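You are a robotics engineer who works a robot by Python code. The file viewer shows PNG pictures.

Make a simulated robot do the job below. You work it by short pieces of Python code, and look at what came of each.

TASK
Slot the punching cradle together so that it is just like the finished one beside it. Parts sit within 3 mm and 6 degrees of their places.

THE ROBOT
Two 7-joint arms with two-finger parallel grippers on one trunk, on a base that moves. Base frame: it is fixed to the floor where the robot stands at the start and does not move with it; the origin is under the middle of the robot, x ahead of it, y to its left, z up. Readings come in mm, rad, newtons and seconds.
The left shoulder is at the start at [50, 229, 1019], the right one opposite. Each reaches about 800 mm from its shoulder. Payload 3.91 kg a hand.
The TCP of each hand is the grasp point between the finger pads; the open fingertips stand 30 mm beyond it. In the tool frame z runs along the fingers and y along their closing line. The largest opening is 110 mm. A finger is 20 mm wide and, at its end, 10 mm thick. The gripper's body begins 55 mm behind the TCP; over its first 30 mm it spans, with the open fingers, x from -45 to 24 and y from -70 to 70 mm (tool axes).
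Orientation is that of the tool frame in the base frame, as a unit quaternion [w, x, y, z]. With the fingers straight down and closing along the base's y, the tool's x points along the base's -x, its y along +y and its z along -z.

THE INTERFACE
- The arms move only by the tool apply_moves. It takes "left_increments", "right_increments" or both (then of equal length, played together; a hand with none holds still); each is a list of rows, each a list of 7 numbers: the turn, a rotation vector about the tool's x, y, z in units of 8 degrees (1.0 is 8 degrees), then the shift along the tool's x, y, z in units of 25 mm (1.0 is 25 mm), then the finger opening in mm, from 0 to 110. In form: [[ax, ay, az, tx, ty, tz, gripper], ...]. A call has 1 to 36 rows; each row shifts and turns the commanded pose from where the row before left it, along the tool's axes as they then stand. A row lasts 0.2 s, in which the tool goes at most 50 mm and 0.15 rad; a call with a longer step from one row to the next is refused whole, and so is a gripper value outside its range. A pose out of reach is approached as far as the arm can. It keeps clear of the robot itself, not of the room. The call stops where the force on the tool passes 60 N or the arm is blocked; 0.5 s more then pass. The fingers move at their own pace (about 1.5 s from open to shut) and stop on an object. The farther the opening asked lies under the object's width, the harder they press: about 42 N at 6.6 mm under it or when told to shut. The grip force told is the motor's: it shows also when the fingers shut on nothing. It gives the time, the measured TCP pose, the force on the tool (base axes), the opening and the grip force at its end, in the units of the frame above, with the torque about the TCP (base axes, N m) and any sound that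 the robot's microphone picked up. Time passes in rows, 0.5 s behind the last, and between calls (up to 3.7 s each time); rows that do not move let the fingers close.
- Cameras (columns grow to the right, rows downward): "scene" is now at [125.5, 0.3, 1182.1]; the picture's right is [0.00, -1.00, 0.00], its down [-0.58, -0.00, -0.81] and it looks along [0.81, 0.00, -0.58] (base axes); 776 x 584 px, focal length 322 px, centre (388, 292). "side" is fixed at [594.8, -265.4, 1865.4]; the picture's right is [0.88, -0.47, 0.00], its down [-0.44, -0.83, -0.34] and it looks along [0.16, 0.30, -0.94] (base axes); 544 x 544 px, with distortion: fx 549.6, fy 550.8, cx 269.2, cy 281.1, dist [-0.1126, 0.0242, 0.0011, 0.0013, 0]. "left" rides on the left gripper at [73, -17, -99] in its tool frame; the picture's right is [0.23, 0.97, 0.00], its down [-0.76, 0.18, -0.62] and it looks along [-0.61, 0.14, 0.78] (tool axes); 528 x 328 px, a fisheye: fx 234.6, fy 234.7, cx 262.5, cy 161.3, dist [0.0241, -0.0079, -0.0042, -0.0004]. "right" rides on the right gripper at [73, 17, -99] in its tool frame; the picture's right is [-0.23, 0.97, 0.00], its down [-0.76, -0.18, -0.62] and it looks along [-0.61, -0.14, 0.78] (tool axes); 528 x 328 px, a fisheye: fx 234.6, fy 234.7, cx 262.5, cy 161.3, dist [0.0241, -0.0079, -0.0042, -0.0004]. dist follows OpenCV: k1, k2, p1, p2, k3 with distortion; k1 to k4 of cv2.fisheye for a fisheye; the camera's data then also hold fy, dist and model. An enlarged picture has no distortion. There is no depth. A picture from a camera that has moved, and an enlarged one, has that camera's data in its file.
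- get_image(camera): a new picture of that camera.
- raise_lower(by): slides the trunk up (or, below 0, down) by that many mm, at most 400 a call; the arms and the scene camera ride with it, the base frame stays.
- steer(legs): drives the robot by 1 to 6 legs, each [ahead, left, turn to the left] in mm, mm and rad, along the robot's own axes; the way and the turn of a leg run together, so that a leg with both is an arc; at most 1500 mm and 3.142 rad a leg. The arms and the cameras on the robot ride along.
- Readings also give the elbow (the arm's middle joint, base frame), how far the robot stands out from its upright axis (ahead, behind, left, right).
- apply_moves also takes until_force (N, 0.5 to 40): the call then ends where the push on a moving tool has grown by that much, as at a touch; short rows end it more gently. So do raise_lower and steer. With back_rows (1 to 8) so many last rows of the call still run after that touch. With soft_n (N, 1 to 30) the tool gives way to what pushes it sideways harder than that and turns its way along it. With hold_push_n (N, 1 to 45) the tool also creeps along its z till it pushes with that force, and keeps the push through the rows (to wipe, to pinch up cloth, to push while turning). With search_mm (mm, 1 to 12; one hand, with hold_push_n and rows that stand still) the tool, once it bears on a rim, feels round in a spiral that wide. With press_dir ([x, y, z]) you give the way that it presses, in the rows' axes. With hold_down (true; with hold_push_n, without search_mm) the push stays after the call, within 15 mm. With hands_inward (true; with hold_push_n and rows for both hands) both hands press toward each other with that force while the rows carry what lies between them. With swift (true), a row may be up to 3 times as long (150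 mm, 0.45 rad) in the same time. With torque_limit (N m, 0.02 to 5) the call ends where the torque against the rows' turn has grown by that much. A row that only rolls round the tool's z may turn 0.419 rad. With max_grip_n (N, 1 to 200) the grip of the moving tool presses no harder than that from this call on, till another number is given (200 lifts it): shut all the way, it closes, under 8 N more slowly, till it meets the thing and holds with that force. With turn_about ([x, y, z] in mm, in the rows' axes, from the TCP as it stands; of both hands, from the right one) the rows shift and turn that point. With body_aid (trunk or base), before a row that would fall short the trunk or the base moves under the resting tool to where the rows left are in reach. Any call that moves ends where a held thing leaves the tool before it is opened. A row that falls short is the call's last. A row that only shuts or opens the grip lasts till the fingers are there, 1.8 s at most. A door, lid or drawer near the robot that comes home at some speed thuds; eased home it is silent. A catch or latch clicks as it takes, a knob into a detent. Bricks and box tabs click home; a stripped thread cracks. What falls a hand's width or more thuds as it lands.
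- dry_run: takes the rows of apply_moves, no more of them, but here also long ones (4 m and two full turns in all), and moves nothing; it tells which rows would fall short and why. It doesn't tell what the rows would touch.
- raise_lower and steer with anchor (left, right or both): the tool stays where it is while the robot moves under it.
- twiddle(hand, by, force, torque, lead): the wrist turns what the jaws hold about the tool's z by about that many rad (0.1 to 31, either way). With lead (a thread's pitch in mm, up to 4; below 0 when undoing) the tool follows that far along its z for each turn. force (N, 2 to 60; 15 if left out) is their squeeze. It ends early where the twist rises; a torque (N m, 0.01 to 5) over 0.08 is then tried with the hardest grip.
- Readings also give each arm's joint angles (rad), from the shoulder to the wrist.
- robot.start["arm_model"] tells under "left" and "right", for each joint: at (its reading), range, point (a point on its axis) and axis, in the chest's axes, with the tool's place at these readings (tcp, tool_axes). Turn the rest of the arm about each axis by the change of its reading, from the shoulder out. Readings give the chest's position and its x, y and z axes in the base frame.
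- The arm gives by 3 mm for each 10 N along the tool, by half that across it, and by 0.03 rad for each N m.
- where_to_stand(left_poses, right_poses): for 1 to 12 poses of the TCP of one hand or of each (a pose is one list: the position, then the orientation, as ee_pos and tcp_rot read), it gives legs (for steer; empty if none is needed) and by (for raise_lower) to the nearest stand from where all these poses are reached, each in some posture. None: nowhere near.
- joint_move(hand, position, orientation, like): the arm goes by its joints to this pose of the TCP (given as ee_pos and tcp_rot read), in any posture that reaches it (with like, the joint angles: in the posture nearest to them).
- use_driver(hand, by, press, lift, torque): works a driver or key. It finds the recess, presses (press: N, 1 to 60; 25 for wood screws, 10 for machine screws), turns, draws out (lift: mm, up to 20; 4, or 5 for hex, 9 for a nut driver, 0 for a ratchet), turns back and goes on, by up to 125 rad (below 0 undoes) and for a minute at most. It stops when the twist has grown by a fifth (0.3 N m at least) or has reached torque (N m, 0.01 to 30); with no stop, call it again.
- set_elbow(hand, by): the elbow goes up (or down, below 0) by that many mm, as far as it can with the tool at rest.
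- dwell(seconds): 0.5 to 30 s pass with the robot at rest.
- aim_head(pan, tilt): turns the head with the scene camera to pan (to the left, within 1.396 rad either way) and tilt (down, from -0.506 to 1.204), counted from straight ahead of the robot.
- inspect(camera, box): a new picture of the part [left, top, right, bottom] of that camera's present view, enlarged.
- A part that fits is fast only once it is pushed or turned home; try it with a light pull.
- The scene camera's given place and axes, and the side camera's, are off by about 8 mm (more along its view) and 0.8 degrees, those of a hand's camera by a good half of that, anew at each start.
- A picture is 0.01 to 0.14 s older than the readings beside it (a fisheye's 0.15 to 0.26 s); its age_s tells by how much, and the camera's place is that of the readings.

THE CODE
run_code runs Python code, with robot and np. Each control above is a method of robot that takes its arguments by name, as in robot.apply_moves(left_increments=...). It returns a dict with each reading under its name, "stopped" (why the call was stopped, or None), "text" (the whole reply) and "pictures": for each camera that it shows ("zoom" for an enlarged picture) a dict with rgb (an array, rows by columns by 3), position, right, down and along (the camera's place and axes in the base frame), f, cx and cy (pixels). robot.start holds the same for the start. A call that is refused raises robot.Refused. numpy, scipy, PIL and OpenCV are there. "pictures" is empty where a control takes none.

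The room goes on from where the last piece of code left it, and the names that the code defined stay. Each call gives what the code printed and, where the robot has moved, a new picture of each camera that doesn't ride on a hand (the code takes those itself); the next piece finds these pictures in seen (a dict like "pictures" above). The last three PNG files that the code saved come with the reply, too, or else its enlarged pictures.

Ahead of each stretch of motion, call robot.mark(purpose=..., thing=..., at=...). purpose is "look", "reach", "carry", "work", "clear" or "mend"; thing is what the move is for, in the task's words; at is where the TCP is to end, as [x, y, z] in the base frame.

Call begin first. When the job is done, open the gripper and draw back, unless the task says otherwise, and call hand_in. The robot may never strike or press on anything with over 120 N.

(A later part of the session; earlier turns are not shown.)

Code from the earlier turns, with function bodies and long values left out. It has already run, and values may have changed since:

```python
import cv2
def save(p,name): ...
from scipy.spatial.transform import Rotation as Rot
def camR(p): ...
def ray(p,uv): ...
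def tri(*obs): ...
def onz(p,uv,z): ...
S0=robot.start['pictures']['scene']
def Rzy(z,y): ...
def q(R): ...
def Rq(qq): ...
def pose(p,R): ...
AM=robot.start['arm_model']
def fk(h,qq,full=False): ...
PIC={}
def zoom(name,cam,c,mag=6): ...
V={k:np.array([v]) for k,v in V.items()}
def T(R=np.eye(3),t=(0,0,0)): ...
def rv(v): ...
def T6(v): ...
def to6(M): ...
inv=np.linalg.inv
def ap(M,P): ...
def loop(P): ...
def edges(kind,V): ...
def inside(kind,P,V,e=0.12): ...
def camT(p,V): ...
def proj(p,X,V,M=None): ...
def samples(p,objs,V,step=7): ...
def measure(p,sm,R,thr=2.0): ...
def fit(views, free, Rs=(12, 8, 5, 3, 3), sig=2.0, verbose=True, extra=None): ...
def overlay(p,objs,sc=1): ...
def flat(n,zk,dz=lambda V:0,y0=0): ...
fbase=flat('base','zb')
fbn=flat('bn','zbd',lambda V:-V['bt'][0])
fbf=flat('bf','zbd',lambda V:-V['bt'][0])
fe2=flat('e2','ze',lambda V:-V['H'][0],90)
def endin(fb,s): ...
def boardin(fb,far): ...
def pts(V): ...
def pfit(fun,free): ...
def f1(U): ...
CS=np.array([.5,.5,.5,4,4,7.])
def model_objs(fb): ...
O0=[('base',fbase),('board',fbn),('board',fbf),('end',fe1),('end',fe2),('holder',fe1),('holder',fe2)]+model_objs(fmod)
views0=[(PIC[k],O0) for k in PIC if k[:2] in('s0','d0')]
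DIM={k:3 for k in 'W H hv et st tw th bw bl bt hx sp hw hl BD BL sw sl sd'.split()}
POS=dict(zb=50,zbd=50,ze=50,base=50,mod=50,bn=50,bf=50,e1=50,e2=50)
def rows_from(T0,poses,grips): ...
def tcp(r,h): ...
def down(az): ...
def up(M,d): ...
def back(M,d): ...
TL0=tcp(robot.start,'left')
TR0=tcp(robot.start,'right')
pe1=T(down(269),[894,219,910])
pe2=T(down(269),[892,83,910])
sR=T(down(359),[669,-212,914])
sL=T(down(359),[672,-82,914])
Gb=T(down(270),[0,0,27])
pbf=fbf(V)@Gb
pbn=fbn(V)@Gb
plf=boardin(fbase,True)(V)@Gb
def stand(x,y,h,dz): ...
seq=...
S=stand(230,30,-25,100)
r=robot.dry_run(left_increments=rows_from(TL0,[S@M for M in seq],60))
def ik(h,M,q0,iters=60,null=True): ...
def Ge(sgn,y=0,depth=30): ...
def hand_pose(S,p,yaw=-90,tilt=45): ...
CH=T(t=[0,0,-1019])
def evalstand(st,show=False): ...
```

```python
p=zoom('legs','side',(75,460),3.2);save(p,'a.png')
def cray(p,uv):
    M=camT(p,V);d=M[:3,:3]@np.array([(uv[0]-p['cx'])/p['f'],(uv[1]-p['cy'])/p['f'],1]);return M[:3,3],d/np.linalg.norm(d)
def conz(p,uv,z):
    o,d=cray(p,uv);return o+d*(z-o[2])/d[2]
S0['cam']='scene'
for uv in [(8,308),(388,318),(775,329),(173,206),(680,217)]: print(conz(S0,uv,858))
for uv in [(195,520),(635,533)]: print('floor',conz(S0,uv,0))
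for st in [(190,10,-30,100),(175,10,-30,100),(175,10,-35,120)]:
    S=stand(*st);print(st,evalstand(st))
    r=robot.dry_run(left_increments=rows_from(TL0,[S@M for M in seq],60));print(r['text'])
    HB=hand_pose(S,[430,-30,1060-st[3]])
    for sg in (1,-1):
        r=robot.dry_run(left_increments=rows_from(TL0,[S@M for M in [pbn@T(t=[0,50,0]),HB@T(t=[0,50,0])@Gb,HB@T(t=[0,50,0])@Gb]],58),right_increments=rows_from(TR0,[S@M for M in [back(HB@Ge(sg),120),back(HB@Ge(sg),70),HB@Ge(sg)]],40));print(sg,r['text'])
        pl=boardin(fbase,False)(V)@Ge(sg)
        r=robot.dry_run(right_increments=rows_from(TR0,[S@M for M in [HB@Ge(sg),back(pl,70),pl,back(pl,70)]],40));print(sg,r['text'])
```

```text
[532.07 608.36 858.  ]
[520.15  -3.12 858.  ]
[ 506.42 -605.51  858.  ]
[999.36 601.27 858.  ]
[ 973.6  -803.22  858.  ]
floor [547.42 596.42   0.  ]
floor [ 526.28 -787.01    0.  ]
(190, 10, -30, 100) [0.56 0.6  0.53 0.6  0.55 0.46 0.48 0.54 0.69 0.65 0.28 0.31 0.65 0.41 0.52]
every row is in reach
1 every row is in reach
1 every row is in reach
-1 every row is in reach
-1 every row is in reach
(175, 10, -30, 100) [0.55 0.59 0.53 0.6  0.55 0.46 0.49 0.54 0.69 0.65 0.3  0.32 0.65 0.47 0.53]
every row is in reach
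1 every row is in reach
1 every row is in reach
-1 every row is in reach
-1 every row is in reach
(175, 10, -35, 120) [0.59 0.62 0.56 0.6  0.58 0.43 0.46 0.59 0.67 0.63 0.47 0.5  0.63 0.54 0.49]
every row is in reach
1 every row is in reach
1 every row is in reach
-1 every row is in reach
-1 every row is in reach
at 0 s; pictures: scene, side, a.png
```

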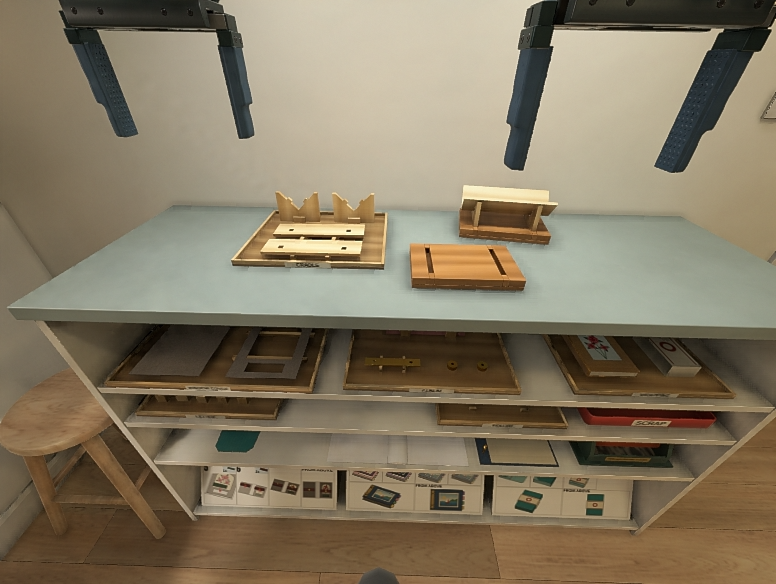

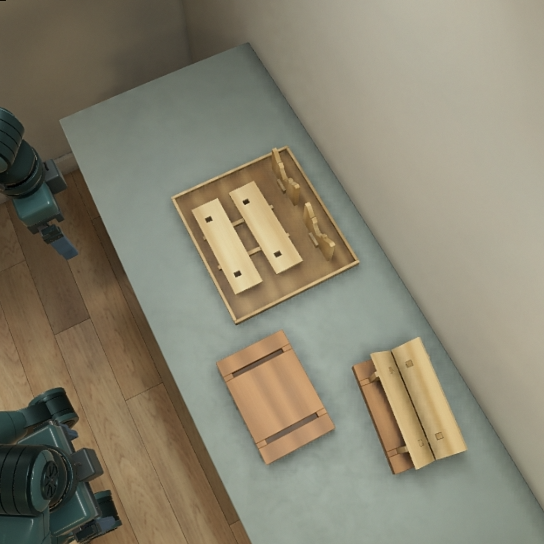

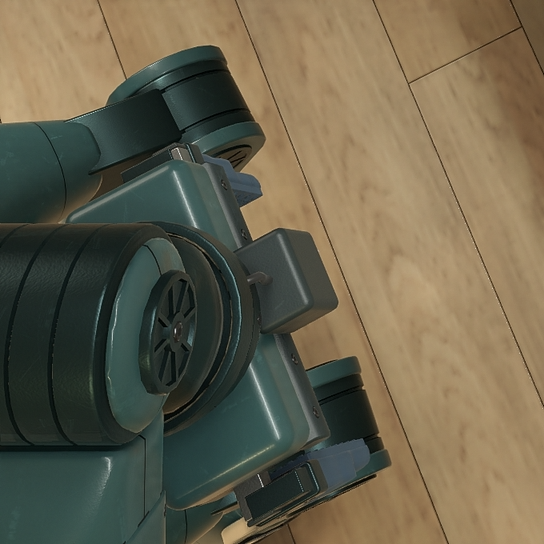

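```python
def look(name,cam,X,mag=6):
    p=robot.get_image(camera=cam)['pictures'][cam];p['cam']=cam
    return zoom(name,cam,proj(p,np.array(X,float),V),mag)
robot.mark(purpose='reach',thing='end pieces of the punching cradle',at=[703,-74,1265])
r=robot.raise_lower(by=110);print(r['text'])
look('s1_tray','scene',[800,153,885]);look('s1_base','scene',[670,-146,880])
r=robot.steer(legs=[[177,58,float(np.radians(-32))]]);print(r['text'])
r=robot.aim_head(pan=0.56,tilt=0.72);print(r['text'])
last=r
```

```text
time: 1.9
left_ee_pos: [484.6, 203.0, 1264.7]
left_tcp_rot: [0.0, -0.001, 1.0, -0.001]
left_ft_force: [-0.2, -0.2, 0.9]
left_moment: [-0.01, -0.01, -0.01]
left_grip_width: 110.2
left_finger_force: 0.1
left_joint angles: [2.311, 0.476, -1.763, 1.08, -1.045, 2.011, -2.48]
left_elbow: [262.7, 353.9, 1319.5]
right_ee_pos: [385.8, -158.7, 1262.7]
right_tcp_rot: [0.0, 0.001, 1.0, 0.0]
right_ft_force: [0.5, 0.4, -0.4]
right_moment: [-0.01, 0.0, -0.04]
right_grip_width: 109.9
right_finger_force: 0.0
right_joint angles: [2.335, 0.593, -1.564, 1.513, -0.918, 2.009, -2.068]
right_elbow: [243.8, -384.6, 1312.1]
trunk travel left (down, up): [-349.0, 154.0]
robot x, y, heading: [-1.1, -2.7, 0.003]
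stands out: [533.0, 295.0, 421.0, 448.0]
chest position: [-0.4, -0.4, 1130.4]
chest axes: [[1.0, 0.0, -0.0002], [0.0, 1.0, 0.0], [0.0002, 0.0, 1.0]]
head pan, tilt: [0.002, 0.623]
time: 4.0
left_ee_pos: [701.2, -77.7, 1265.5]
left_tcp_rot: [0.0, 0.275, 0.961, 0.0]
left_ft_force: [-0.5, 0.4, -0.5]
left_moment: [0.01, 0.01, -0.02]
left_grip_width: 110.2
left_finger_force: 0.0
left_joint angles: [2.311, 0.475, -1.763, 1.077, -1.047, 2.012, -2.482]
left_elbow: [593.0, 164.3, 1316.5]
right_ee_pos: [424.2, -331.0, 1263.8]
right_tcp_rot: [-0.001, 0.276, 0.961, 0.0]
right_ft_force: [-0.2, -0.4, 0.3]
right_moment: [0.0, -0.05, -0.01]
right_grip_width: 109.9
right_finger_force: 0.0
right_joint angles: [2.335, 0.593, -1.564, 1.511, -0.916, 2.011, -2.068]
right_elbow: [184.2, -448.7, 1313.2]
trunk travel left (down, up): [-349.0, 154.0]
robot x, y, heading: [184.6, 4.6, -0.555]
stands out: [532.0, 295.0, 420.0, 448.0]
chest position: [181.5, 6.2, 1128.6]
chest axes: [[0.8485, -0.5292, 0.0006], [0.5292, 0.8485, 0.0002], [-0.0006, 0.0002, 1.0]]
head pan, tilt: [0.002, 0.623]
time: 5.3
left_ee_pos: [701.2, -76.8, 1265.5]
left_tcp_rot: [-0.001, 0.275, 0.961, -0.001]
left_ft_force: [-0.2, -1.1, 0.6]
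left_moment: [-0.01, 0.02, 0.01]
left_grip_width: 110.2
left_finger_force: 0.0
left_joint angles: [2.311, 0.475, -1.763, 1.077, -1.047, 2.011, -2.482]
left_elbow: [592.9, 168.0, 1318.8]
right_ee_pos: [426.0, -331.7, 1263.6]
right_tcp_rot: [-0.001, 0.276, 0.961, 0.0]
right_ft_force: [0.1, 1.0, 0.1]
right_moment: [-0.01, -0.01, 0.0]
right_grip_width: 109.9
right_finger_force: 0.0
right_joint angles: [2.335, 0.592, -1.564, 1.511, -0.918, 2.011, -2.068]
right_elbow: [184.2, -448.7, 1313.2]
trunk travel left (down, up): [-349.0, 154.0]
robot x, y, heading: [185.0, 4.5, -0.555]
stands out: [533.0, 295.0, 421.0, 448.0]
chest position: [183.3, 7.3, 1128.7]
chest axes: [[0.8482, -0.5296, 0.0], [0.5296, 0.8482, 0.0], [0.0, 0.0, 1.0]]
head pan, tilt: [0.56, 0.723]
at 5 s; pictures: scene, side, 053_zoom.png, 055_zoom.png
```

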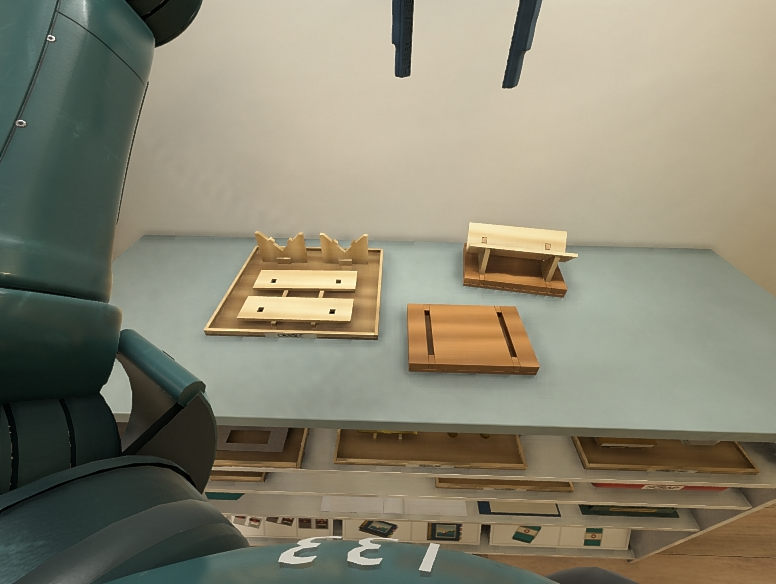

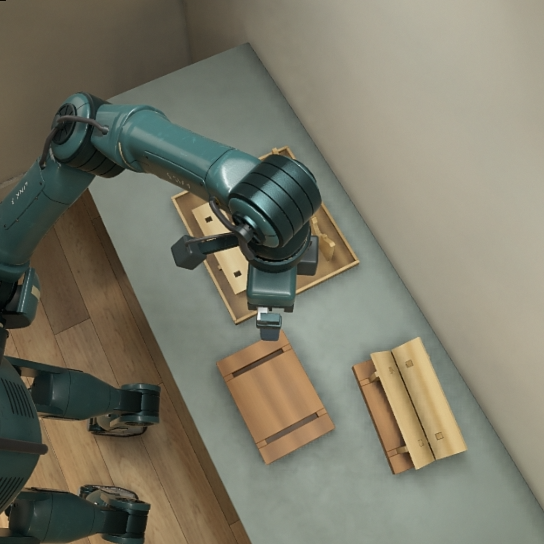

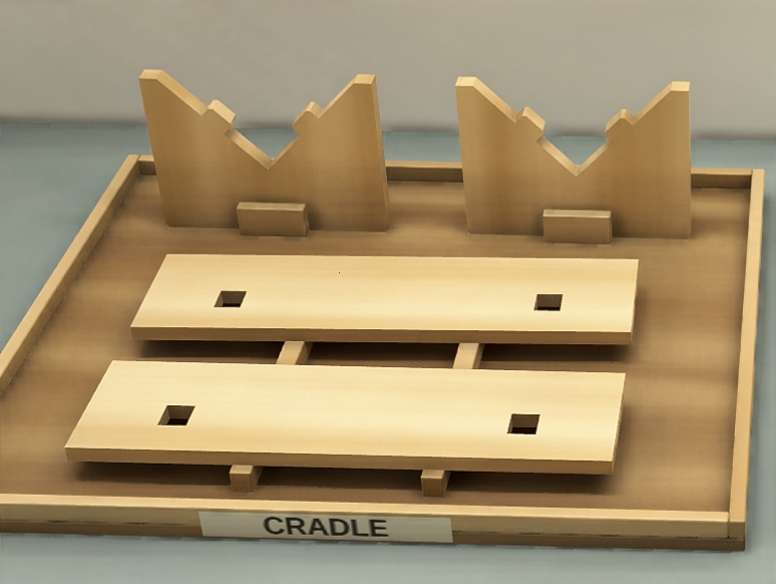

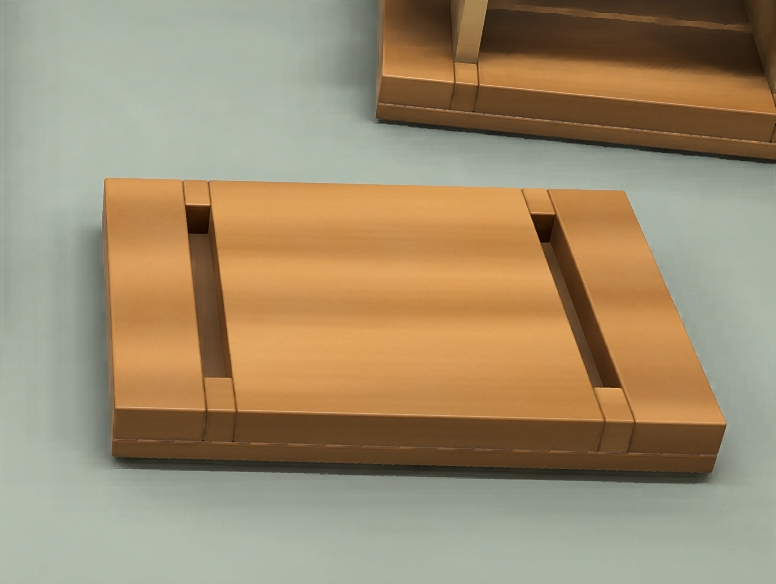

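```python
look('s2_ends','scene',[880,153,895]);look('s2_boards','scene',[765,153,878]);look('s2_base','scene',[665,-146,880],5.4);look('s2_model','scene',[870,-278,905])
Lp=robot.get_image(camera='left')['pictures']['left'];Lp['cam']='left';Rp=robot.get_image(camera='right')['pictures']['right'];Rp['cam']='right'
print({k:v for k,v in Lp.items() if k!='rgb'})
for k,v in dict(W=100,H=72.4,hv=30,et=9.05,st=30,tw=12,th=6,bw=58.05,bl=200,bt=6.05,hx=-7,sp=130).items(): V[k][0]=v
for k in PIC:
    if k[:2] in('s0','s1','s2'): PIC[k]['nu']='nu_'+k[:2];V['nu_'+k[:2]]=np.zeros(6)
views0=[(PIC[k],O0) for k in PIC if k[:2] in('s0','d0','s1','s2')]
NU=np.array([.03,.03,.03,.3,.3,.3])
FREE=dict(cam_scene=(0,CS),cam_side=(0,CS),**POS,nu_s0=(0,NU),nu_s1=(0,NU),nu_s2=(0,NU))
fit(views0,dict(**FREE,**{k:1 for k in 'hw hl BD BL sw sl sd'.split()}),Rs=(14,10,6,4,3,3))
save(overlay(PIC['s2_base'],O0,1.5),'a.png');save(np.vstack([overlay(Lp,O0,2),overlay(Rp,O0,2)]),'b.png')
```

```text
{'position': array([ 629.5,  -53.5, 1363.8]), 'right': array([ 0.32,  0.95, -0.  ]), 'down': array([ 0.74, -0.25,  0.62]), 'along': array([ 0.59, -0.2 , -0.78]), 'f': 234.6, 'cx': 262.5, 'cy': 161.3, 'fy': 234.7, 'dist': array([ 0.02, -0.01, -0.  , -0.  ]), 'model': 'fisheye', 'age_s': 0.193, 'cam': 'left'}
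n 10231 med px 0.15
  cam_scene [ 0.89  0.47 -0.65  0.21 -2.49 -1.12] +- [0.02 0.1  0.08 2.91 2.45 2.98]
  cam_side [-0.05  0.26  0.44 -0.62  0.38  3.08] +- [0.04 0.06 0.12 2.67 2.76 2.98]
  zb [882.37] +- [2.79]
  zbd [879.64] +- [2.8]
  ze [937.04] +- [2.8]
  base [ 671.15 -147.43   -1.29] +- [2.64 2.95 0.13]
  mod [ 870.31 -279.3    -9.85] +- [2.67 3.08 0.13]
  bn [727.88 152.2   -1.2 ] +- [2.69 2.98 0.13]
  bf [813.24 151.5    0.27] +- [2.69 3.04 0.13]
  e1 [895.43 217.16  -1.19] +- [2.72 3.1  0.16]
  e2 [892.58  81.24  -1.17] +- [2.66 3.1  0.16]
  nu_s0 [-0.    0.   -0.01  0.07  0.05 -0.05] +- [0.02 0.02 0.02 0.25 0.23 0.21]
  nu_s1 [ 0.   -0.    0.01 -0.03 -0.05 -0.03] +- [0.02 0.02 0.02 0.25 0.24 0.22]
  nu_s2 [ 0.01  0.   -0.01 -0.03 -0.01  0.08] +- [0.02 0.02 0.02 0.28 0.26 0.24]
  hw [13.04] +- [0.13]
  hl [10.66] +- [0.11]
  BD [135.65] +- [0.07]
  BL [199.52] +- [0.08]
  sw [10.28] +- [0.05]
  sl [101.39] +- [0.23]
  sd [13.41] +- [0.05]
at 5 s; pictures: a.png, b.png
```

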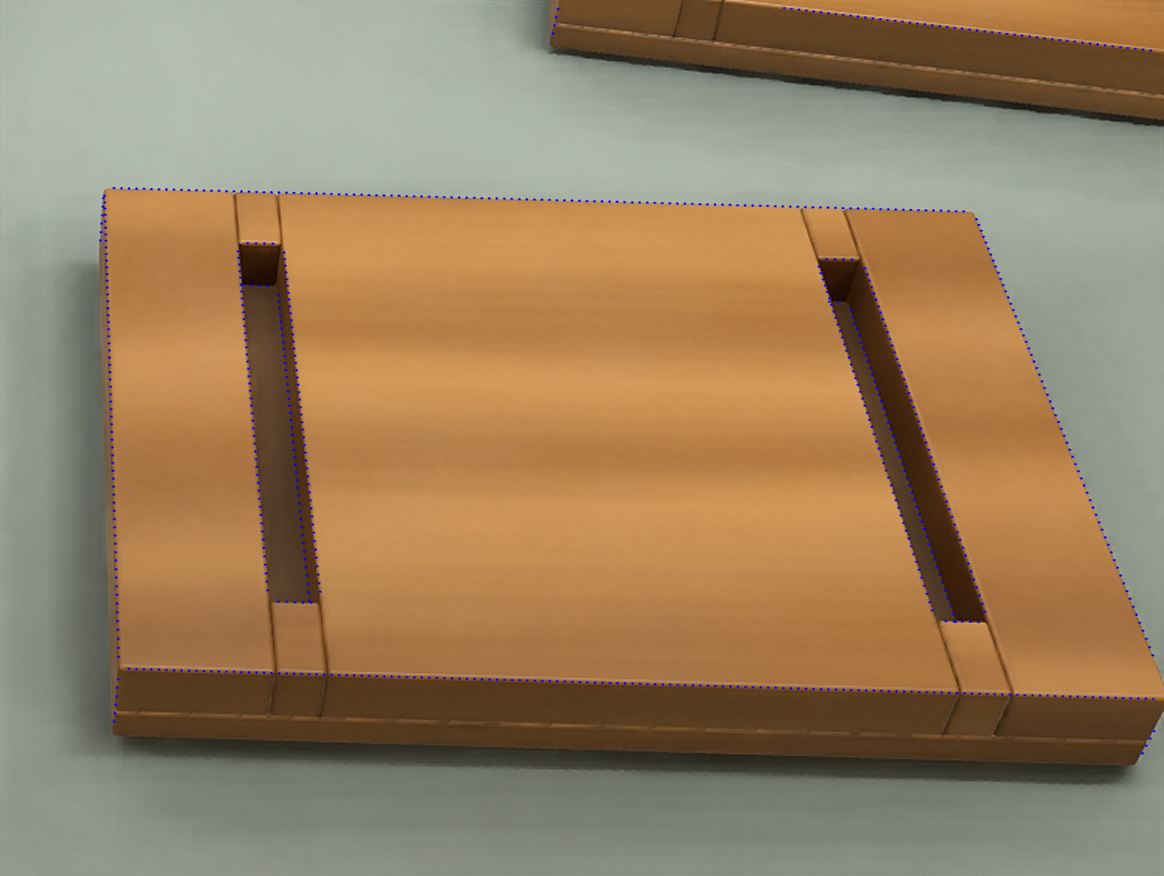

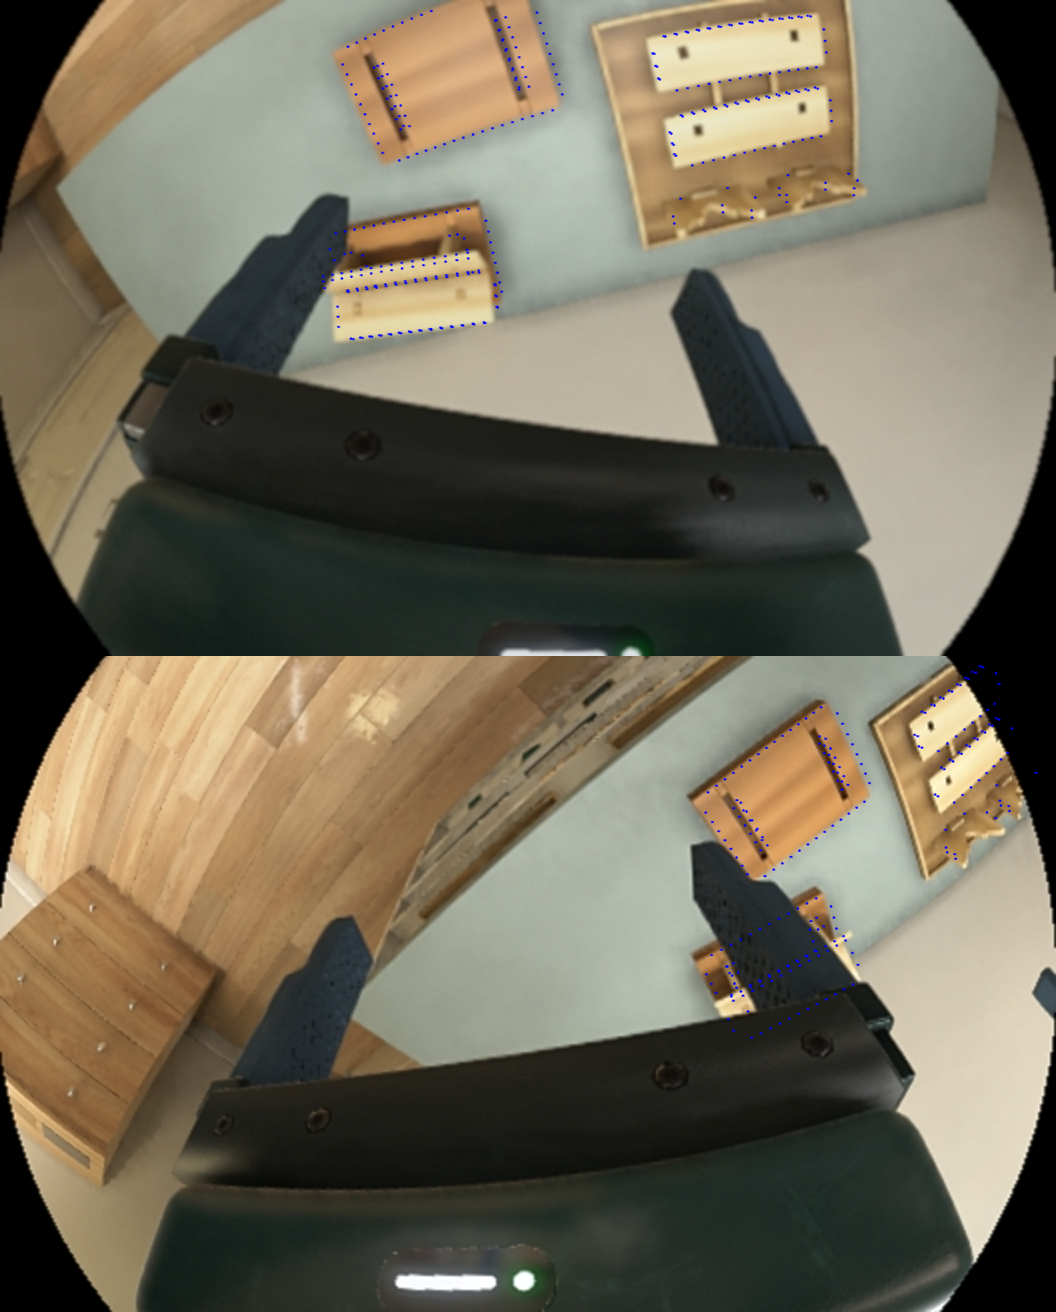

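```python
for n,X in [('l0_base',[680,-146,880]),('l0_tray',[800,150,880]),('l0_model',[870,-260,910])]:
    p=look(n,'left',X,3.3);print({k:v for k,v in p.items() if k!='rgb'})
save(np.vstack([overlay(PIC[k],O0,1) for k in('l0_base','l0_tray','l0_model')]),'a.png')
```

```text
{'position': array([ 629.5,  -53.5, 1363.8]), 'right': array([ 0.32,  0.95, -0.  ]), 'down': array([ 0.74, -0.25,  0.62]), 'along': array([ 0.59, -0.2 , -0.78]), 'f': 607.4, 'cx': 386.9, 'cy': 619.6, 'age_s': 0.193, 'cam': 'left'}
{'position': array([ 629.5,  -53.5, 1363.8]), 'right': array([ 0.32,  0.95, -0.  ]), 'down': array([ 0.74, -0.25,  0.62]), 'along': array([ 0.59, -0.2 , -0.78]), 'f': 439.9, 'cx': -66.4, 'cy': 550.0, 'age_s': 0.193, 'cam': 'left'}
{'position': array([ 629.5,  -53.5, 1363.8]), 'right': array([ 0.32,  0.95, -0.  ]), 'down': array([ 0.74, -0.25,  0.62]), 'along': array([ 0.59, -0.2 , -0.78]), 'f': 686.5, 'cx': 438.5, 'cy': 341.8, 'age_s': 0.193, 'cam': 'left'}
at 5 s; pictures: a.png
```

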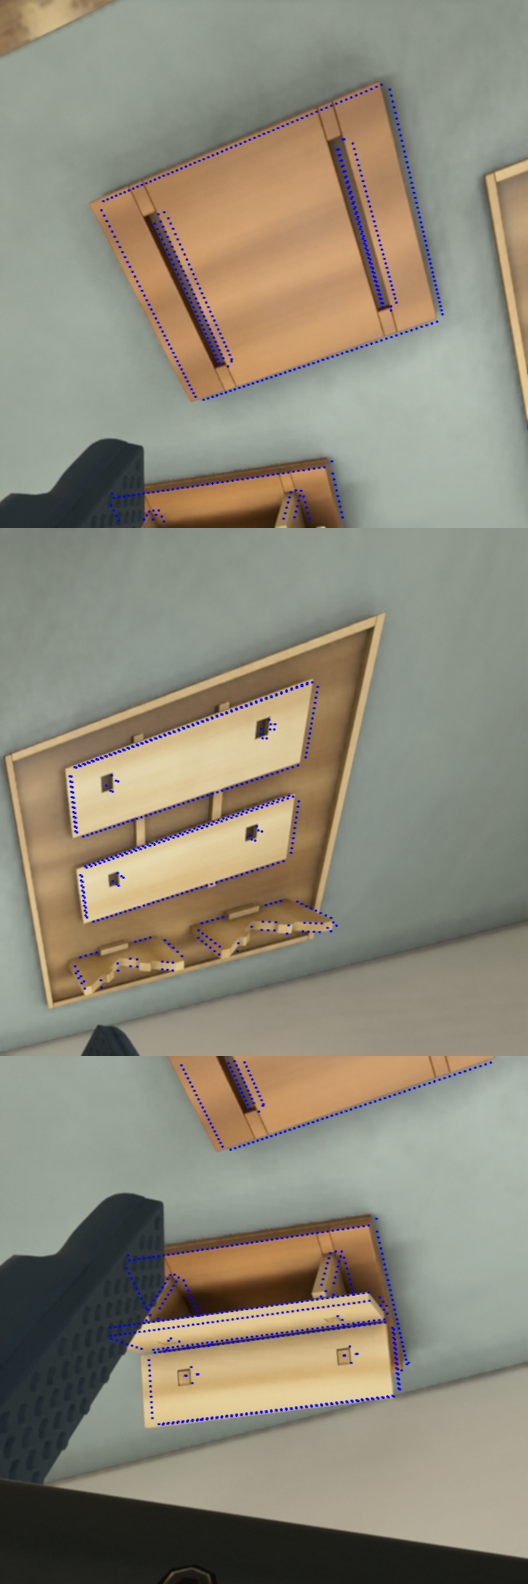

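```python
def mount(h):
    s=-1 if h=='left' else 1
    p=robot.start['pictures'][h];Rt=np.array(AM[h]['tool_axes']).T
    return T(Rt.T@camR(p),[73.0,s*17.1,-98.8])
MT={h:mount(h) for h in('left','right')};print(MT)
def tcp_of(p): return T(camR(p),p['position'])@inv(MT[p['cam']])
def handobj(M,w): return (('hand',w),lambda V:M)
HS=np.array([.3,.3,.3,2.5,2.5,4.]);NH=np.array([.05,.05,.05,.4,.4,.4])
V['nu_l0']=np.zeros(6)
vl0=[]
for k in('l0_base','l0_tray','l0_model'): PIC[k]['nu']='nu_l0';vl0.append((PIC[k],O0+[handobj(tcp_of(PIC[k]),110)]))
V['cam_left'][1]=.6
fit(vl0,dict(cam_left=(0,HS)),Rs=(10,8,6,4,3))
FREE.update(cam_left=(0,HS),nu_l0=(0,NH));views0+=vl0
fit(views0,FREE,Rs=(3,3))
def path(T0,wps,blend=40,v=38,w=7.,nmin=3):
    R0=T0[:3,:3];Pn=[np.r_[T0[:3,3],0,0,0]]+[np.r_[M[:3,3],np.degrees(Rot.from_matrix(M[:3,:3]@R0.T).as_rotvec())] for M in wps]
    D=[Pn[0]]
    for i in range(1,len(Pn)-1):
        a,b,c=Pn[i-1:i+2];bl=blend if np.isscalar(blend) else blend[i-1]
        A=b+(a-b)*min(.5 if i>1 else 1,bl/(np.linalg.norm((a-b)[:3])+1e-9));C=b+(c-b)*min(.5 if i<len(Pn)-2 else 1,bl/(np.linalg.norm((c-b)[:3])+1e-9))
        D+=[(1-t)**2*A+2*t*(1-t)*b+t*t*C for t in np.linspace(0,1,15)]
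    D=np.array(D+[Pn[-1]]);d=np.diff(D,axis=0)
    s=np.r_[0,np.cumsum(np.maximum(np.linalg.norm(d[:,:3],axis=1)/v,np.linalg.norm(d[:,3:],axis=1)/w)+1e-9)]
    n=nmin
    while True:
        k=np.arange(n)+.5;pr=np.sin(np.pi/2*np.minimum(1,np.minimum(k,n-k)/2.5))
        if pr.sum()>=s[-1]: break
        n+=1
    ss=np.cumsum(pr)/pr.sum()*s[-1];Q=np.stack([np.interp(ss,s,D[:,j]) for j in range(6)],1)
    return [T(rv(x[3:])@R0,x[:3]) for x in Q]
def now(h):
    p=robot.get_image(camera=h)['pictures'][h];p['cam']=h;M=tcp_of(p);u,_,vt=np.linalg.svd(M[:3,:3]);M[:3,:3]=u@vt;return M
def rep(r,h,goal=None):
    global last;last=r
    print('t',r['time'],'stop',r['stopped'],'pos',np.array(r[h+'_ee_pos']),'F',np.array(r[h+'_ft_force']),'M',np.array(r[h+'_moment']),'w',r[h+'_grip_width'],'gf',r[h+'_finger_force'],'q',np.array(r[h+'_joint angles']))
    if goal is not None: print('  err(tool) reading',to6(inv(goal)@tcp(r,h)),'cam',to6(inv(goal)@now(h)))
    known=set(robot.start.keys())
    for l in r['text'].split('\n'):
        if l.split(':')[0] not in known: print('  >>',l)
def go(h,wps,grip,blend=40,v=38,w=7.,nmin=3,T0=None,**kw):
    T0=now(h) if T0 is None else T0
    ps=path(T0,wps,blend,v,w,nmin);rows=rows_from(T0,ps,grip(len(ps)) if callable(grip) else grip)
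    d=robot.dry_run(**{h+'_increments':rows})
    if 'every row is in reach' not in d['text']: print(d['text']);raise RuntimeError('not in reach')
    r=robot.apply_moves(**{h+'_increments':rows},**kw);rep(r,h,wps[-1]);return r
Gend=T(down(180),[0,0,47.5])   # tool in the end's frame
goal=up(fe2(V)@Gend,70);print(to6(goal),goal[:3,0])
robot.mark(purpose='reach',thing='first end piece',at=list(map(float,(fe2(V)@Gend)[:3,3])))
r=go('left',[goal],36)
print(r['pictures'].keys())
```

```text
{'left': array([[  0.23,  -0.76,  -0.61,  73.  ],
       [  0.97,   0.18,   0.14, -17.1 ],
       [  0.  ,  -0.62,   0.78, -98.8 ],
       [  0.  ,   0.  ,   0.  ,   1.  ]]), 'right': array([[ -0.23,  -0.76,  -0.61,  73.  ],
       [  0.97,  -0.18,  -0.14,  17.1 ],
       [  0.  ,  -0.62,   0.78, -98.8 ],
       [  0.  ,   0.  ,   0.  ,   1.  ]])}
n 1079 med px 0.28
  cam_left [0.29 0.12 0.14 3.69 1.4  2.77] +- [0.11 0.07 0.04 0.71 0.89 0.39]
n 11302 med px 0.16
  cam_scene [ 0.89  0.47 -0.65  1.9  -1.75 -2.94] +- [0.02 0.09 0.07 2.06 1.85 2.37]
  cam_side [-0.05  0.26  0.45 -1.51  2.46  1.81] +- [0.04 0.06 0.11 2.13 1.98 2.23]
  zb [882.88] +- [2.17]
  zbd [880.14] +- [2.17]
  ze [937.55] +- [2.17]
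  base [ 669.24 -149.14   -1.29] +- [2.06 1.97 0.12]
  mod [ 868.38 -281.01   -9.85] +- [2.09 2.08 0.12]
  bn [726.   150.5   -1.21] +- [2.11 2.   0.12]
  bf [811.36 149.79   0.26] +- [2.11 2.04 0.12]
  e1 [893.55 215.44  -1.2 ] +- [2.14 2.1  0.15]
  e2 [890.69  79.53  -1.17] +- [2.08 2.09 0.15]
  nu_s0 [-0.    0.   -0.01  0.07  0.   -0.07] +- [0.02 0.02 0.02 0.24 0.23 0.2 ]
  nu_s1 [ 0.   -0.    0.01 -0.03 -0.08 -0.05] +- [0.02 0.02 0.02 0.25 0.24 0.21]
  nu_s2 [ 0.    0.01 -0.   -0.03  0.07  0.12] +- [0.02 0.02 0.02 0.27 0.24 0.22]
  cam_left [0.32 0.09 0.13 1.7  1.02 1.7 ] +- [0.12 0.11 0.11 1.93 1.83 2.4 ]
  nu_l0 [0.01 0.   0.   0.04 0.03 0.02] +- [0.05 0.05 0.05 0.4  0.4  0.4 ]
[ 125.97 -128.58   -0.    890.69   79.53  982.65] [-0.02 -1.    0.  ]
t 9.6 stop None pos [892.3  80.4 982.4] F [0.  0.5 0.7] M [-0.03  0.01  0.03] w 36.2 gf 0.1 q [ 1.92  0.82 -2.12  0.99 -1.22  1.47 -0.95]
  err(tool) reading [ 0.08 -0.24  0.12 -0.9  -1.59  0.25] cam [ 0.11 -0.16  0.11 -1.25 -1.63  1.48]
  >> left joints allow a turn about the tool's z of: [2.094, -4.014]
dict_keys([])
at 10 s; pictures: scene, side
```

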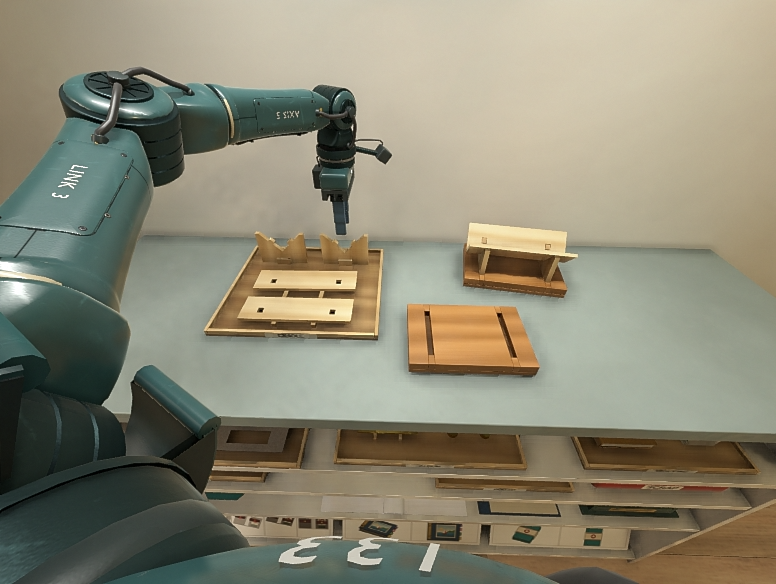

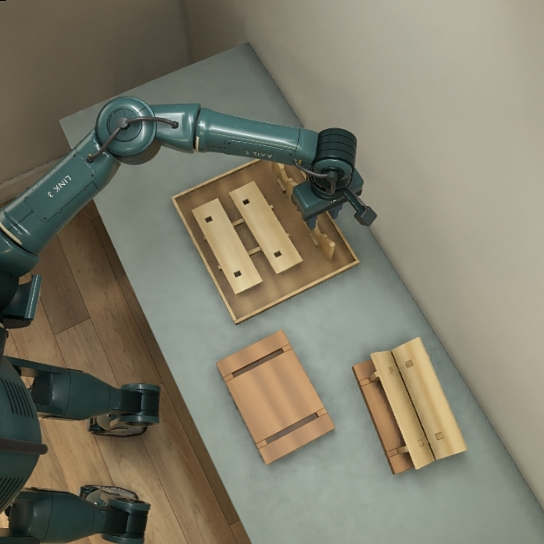

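```python
look('s3','scene',[890,110,920]);look('d3','side',[890,70,930]);look('l3a','left',[890,80,905],2);look('l3b','left',[790,130,880],2)
for k in ('s2_ends','s3','l3a','l3b'): print(k,PIC[k]['position'],PIC[k]['along']*100)
print(last['chest position'])
def dots(im,p,X,sc=1,col=(255,0,0)):
    for u in proj(p,np.array(X,float),V): cv2.circle(im,(int((u[0]*sc-.5)*16),int((u[1]*sc-.5)*16)),20,col,-1,cv2.LINE_AA,4)
    return im
def tips(M,w): return ap(M,[[a*10,b*(w/2+c),z] for a in(1,-1) for b in(1,-1) for c,z in((0,30),(10,30),(0,0),(0,-30))])
M=now('left');Oh=O0+[handobj(M,36)]
save(dots(overlay(PIC['s3'],Oh,2),PIC['s3'],tips(M,36.2),2),'a.png')
save(dots(overlay(PIC['d3'],Oh,2),PIC['d3'],tips(M,36.2),2),'b.png')
save(np.hstack([dots(overlay(PIC[k],Oh,1.5),PIC[k],tips(M,36.2),1.5) for k in('l3a','l3b')]),'c.png')
```

```text
s2_ends [ 299.7   -8.4 1282.8] [ 75.04   0.12 -66.09]
s3 [ 299.8   -8.4 1283.6] [ 75.04   0.13 -66.1 ]
l3a [ 907.6    7.1 1079.8] [-12.56  61.21 -78.08]
l3b [ 907.6    7.1 1079.8] [-12.56  61.21 -78.08]
[182.5, 6.5, 1130.3]
at 10 s; pictures: a.png, b.png, c.png
```

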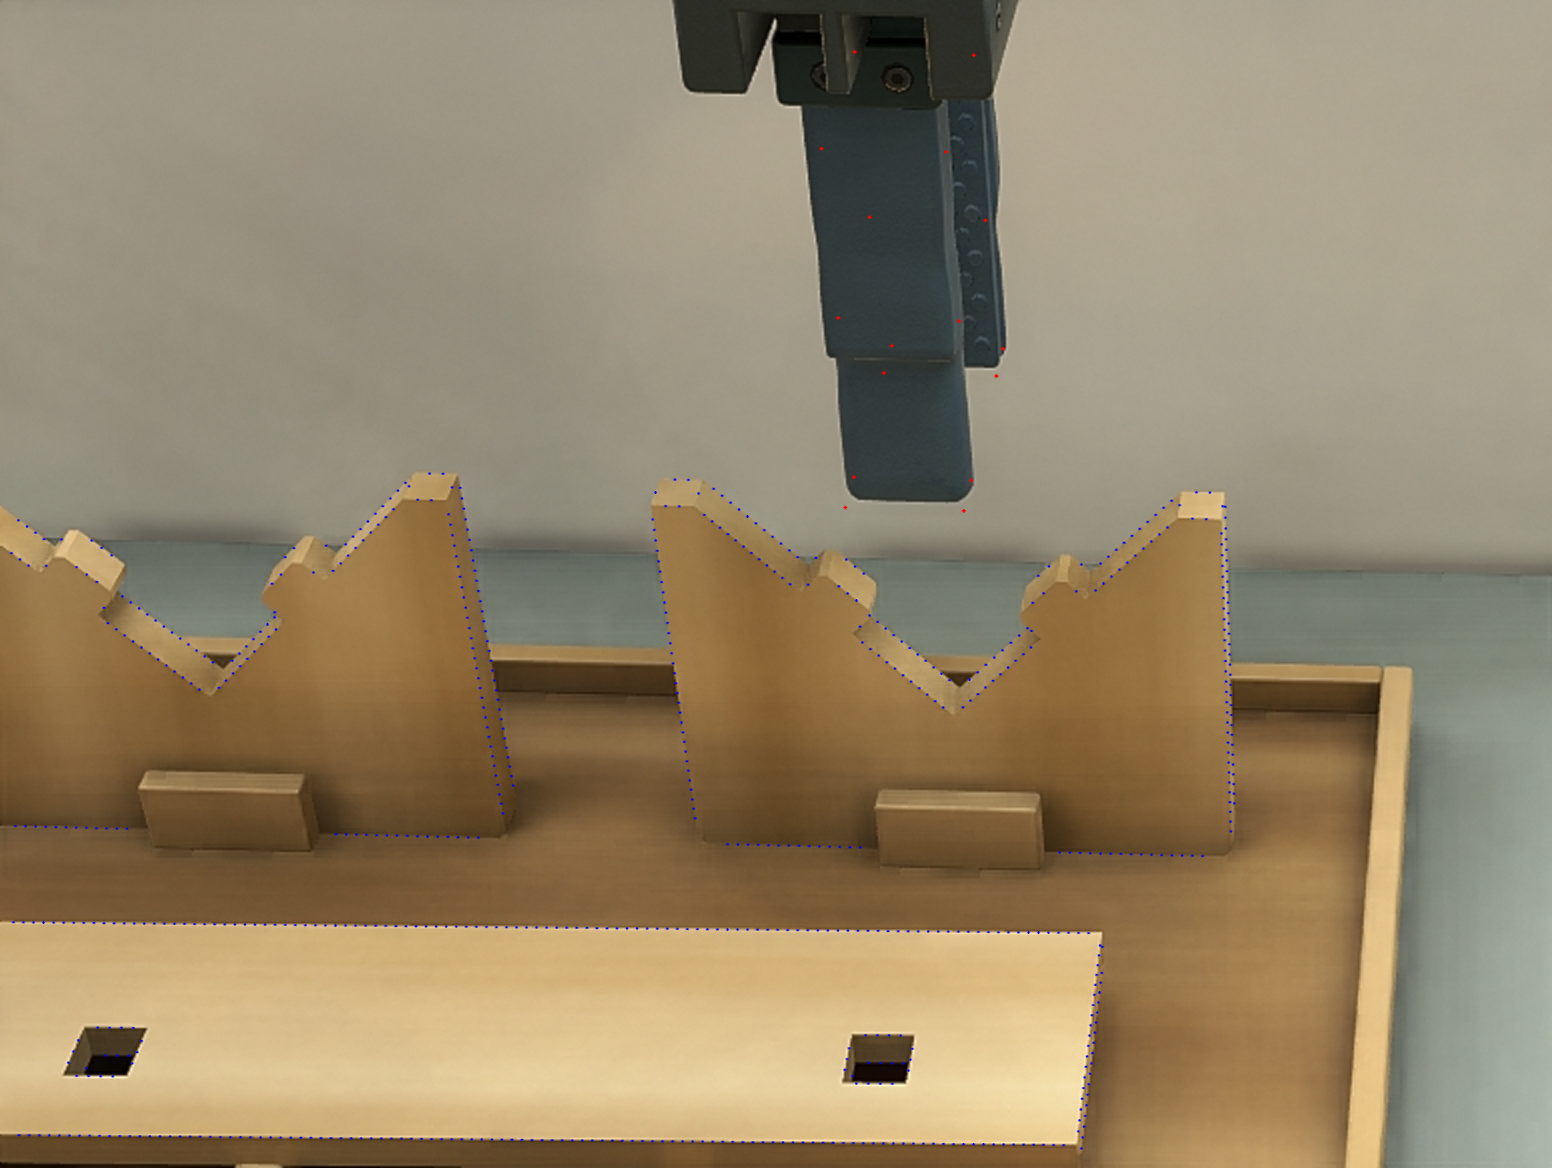

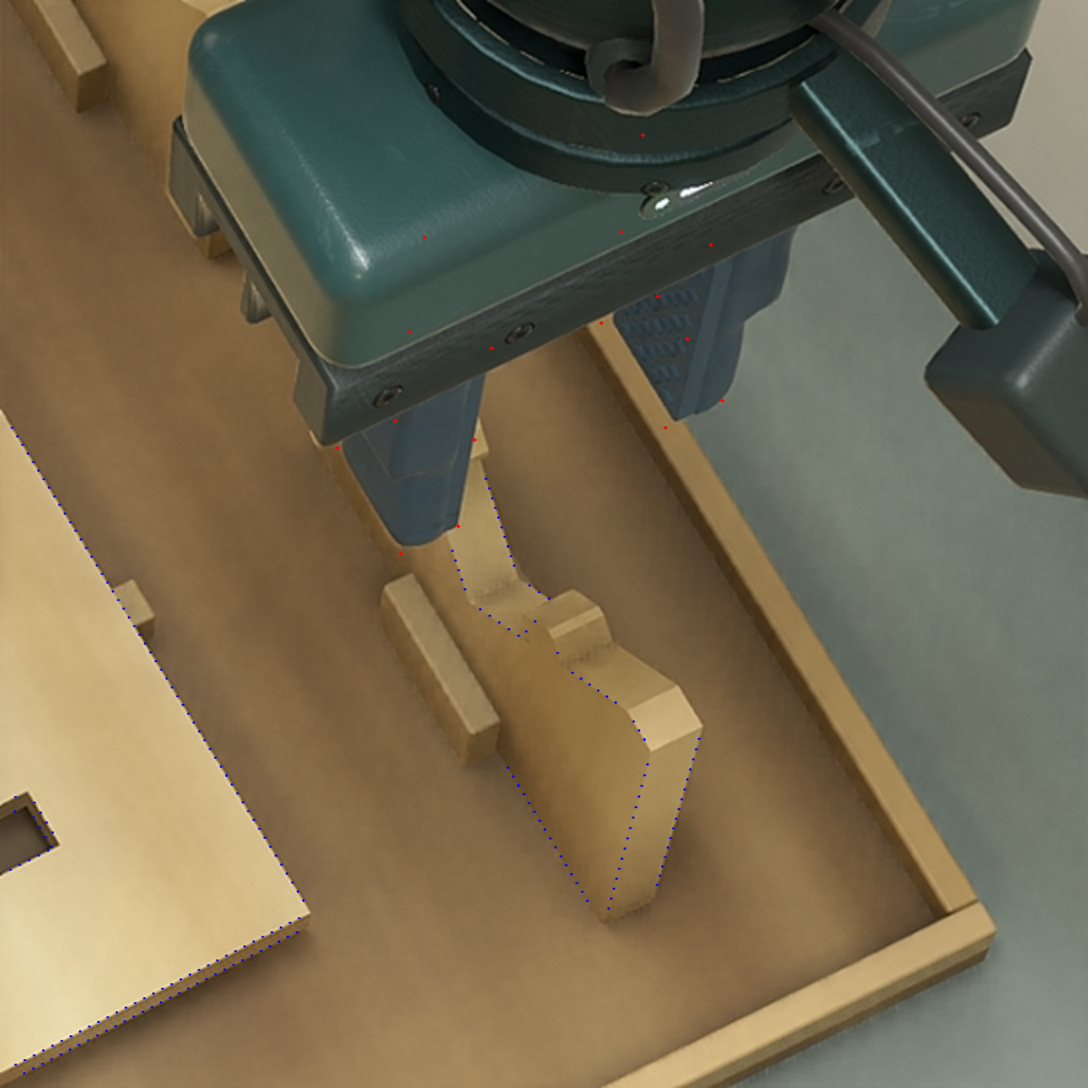

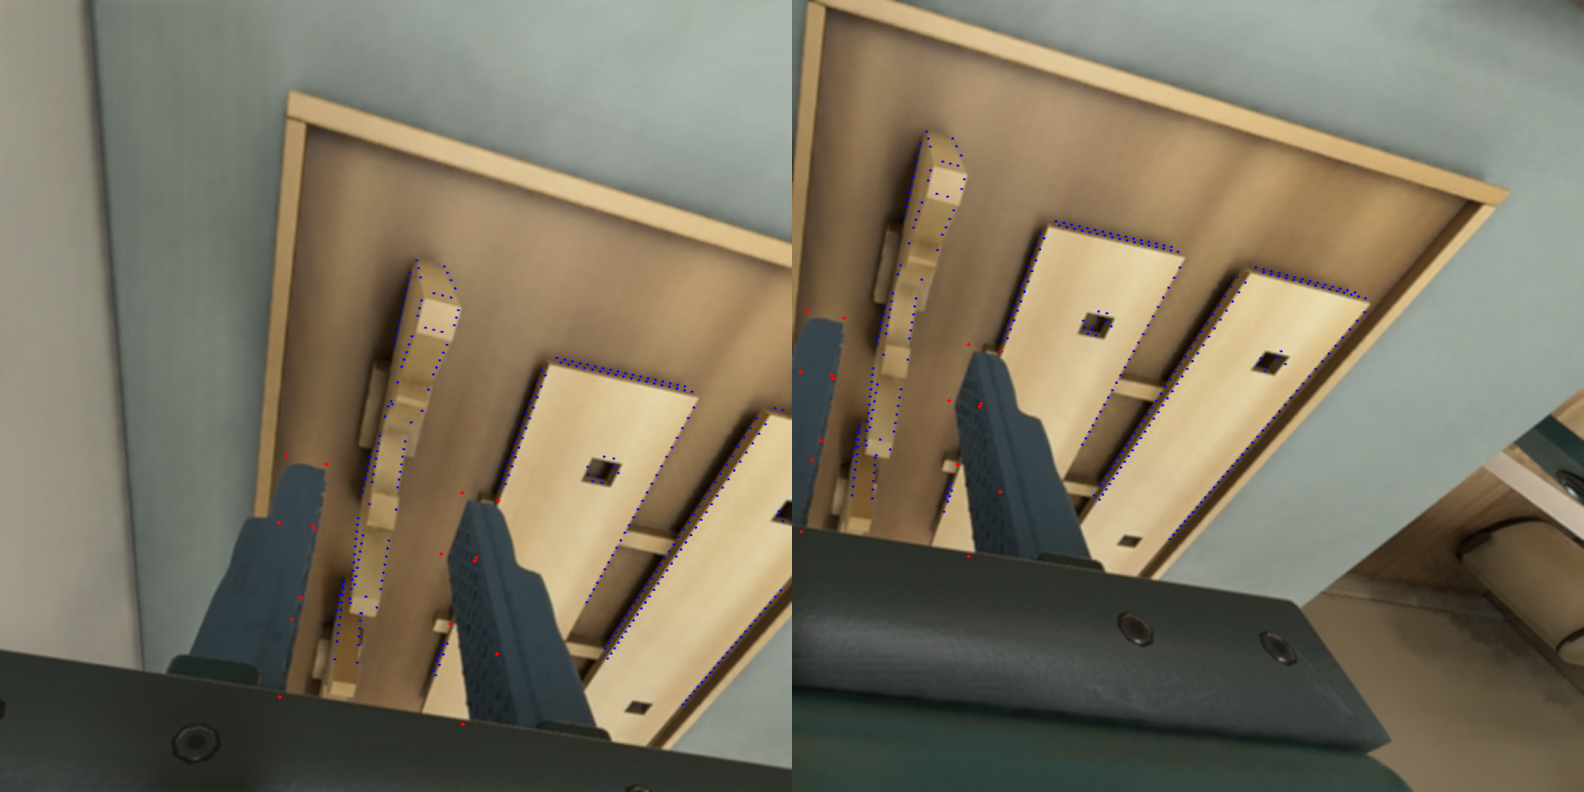

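```python
def addviews(names,objs,nu=None,sg=NH):
    vs=[]
    for k in names:
        if nu: PIC[k]['nu']=nu
        vs.append((PIC[k],objs))
    if nu: V[nu]=np.zeros(6);FREE[nu]=(0,sg)
    views0.extend(vs);return vs
addviews(['s3'],Oh,'nu_s3',NU);v3=addviews(['l3a','l3b'],Oh,'nu_l3')
fit(v3,dict(nu_l3=(0,NH*10)),Rs=(6,4,3))
fit(views0,FREE,Rs=(3,3))
print(tcp_of(PIC['l3a'])[:3,3])
def ctri(*obs):
    A=np.zeros((3,3));b=np.zeros(3);rs=[cray(p,uv) for p,uv in obs]
    for o,d in rs:
        M=np.eye(3)-np.outer(d,d);A+=M;b+=M@o
    X=np.linalg.solve(A,b);return X,np.array([np.linalg.norm(np.cross(X-o,d)) for o,d in rs])
print('holder',ctri((PIC['s3'],(1042/2,811/2)),(PIC['d3'],(470/2,736/2))),'bottom',V['ze']-72.4)
print('near finger outer tip corner',ctri((PIC['s3'],(966/2,502/2)),(PIC['d3'],(405/2,549/2))),ap(now('left'),[10,28,30]))
```

```text
n 463 med px 0.29
  nu_l3 [ 0.01  0.07 -0.05 -0.32 -0.55 -1.96] +- [0.16 0.14 0.12 0.49 0.64 0.51]
n 12241 med px 0.16
  cam_scene [ 0.88  0.46 -0.65  1.31 -1.44 -3.37] +- [0.02 0.09 0.07 1.12 1.64 1.32]
  cam_side [-0.05  0.26  0.44 -2.43  2.14  2.06] +- [0.04 0.05 0.1  1.08 1.   1.92]
  zb [882.88] +- [2.02]
  zbd [880.11] +- [2.02]
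  ze [937.54] +- [2.02]
  base [ 668.72 -148.43   -1.28] +- [0.62 0.46 0.11]
  mod [ 867.86 -280.22   -9.84] +- [0.79 0.5  0.11]
  bn [725.45 151.24  -1.19] +- [0.53 0.44 0.11]
  bf [810.81 150.55   0.27] +- [0.53 0.45 0.11]
  e1 [892.97 216.22  -1.18] +- [0.59 0.52 0.14]
  e2 [890.11  80.3   -1.19] +- [0.5  0.51 0.13]
  nu_s0 [-0.    0.   -0.01  0.08 -0.01 -0.09] +- [0.02 0.02 0.02 0.24 0.21 0.2 ]
  nu_s1 [ 0.01 -0.    0.01 -0.01 -0.1  -0.06] +- [0.02 0.02 0.02 0.24 0.23 0.21]
  nu_s2 [ 0.    0.01 -0.   -0.05  0.07  0.13] +- [0.02 0.02 0.02 0.24 0.21 0.21]
  cam_left [0.31 0.15 0.14 1.75 0.66 0.85] +- [0.1  0.09 0.1  0.61 1.36 1.63]
  nu_l0 [ 0.02 -0.01  0.01  0.05 -0.17  0.27] +- [0.05 0.05 0.05 0.4  0.37 0.36]
  nu_s3 [-0.   -0.    0.   -0.01  0.04  0.  ] +- [0.02 0.02 0.02 0.25 0.25 0.27]
  nu_l3 [-0.01  0.02 -0.   -0.    0.18 -0.26] +- [0.05 0.05 0.05 0.4  0.37 0.36]
[892.34  80.74 981.18]
holder (array([878.38,  64.9 , 879.41]), array([0.37, 0.37])) bottom [865.14]
near finger outer tip corner (array([864.07,  71.98, 952.43]), array([0.13, 0.13])) [864.18  71.46 951.09]
at 10 s; pictures: none, as the robot has not moved
```

```python
goal=fe2(V)@Gend
r=go('left',[goal],26,v=25)
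look('l4','left',[890,80,905],2.5);look('s4','scene',[890,110,900])
M=now('left');Oh=O0+[handobj(M,26)]
save(dots(overlay(PIC['l4'],Oh,1.5),PIC['l4'],tips(M,26),1.5),'a.png');save(PIC['s4'],'b.png')
```

```text
t 11.0 stop None pos [889.7  79.8 913.9] F [ 0.6 -0.7 -0.3] M [ 0.01  0.   -0.01] w 26.5 gf 0.0 q [ 1.8   0.83 -2.12  1.02 -1.24  1.33 -0.93]
  err(tool) reading [ 0.08 -0.24  0.11  0.51  0.4  -1.26] cam [ 0.08 -0.24  0.12  0.41 -0.82 -2.64]
  >> left joints allow a turn about the tool's z of: [2.094, -4.014]
at 11 s; pictures: scene, side, a.png, b.png
```

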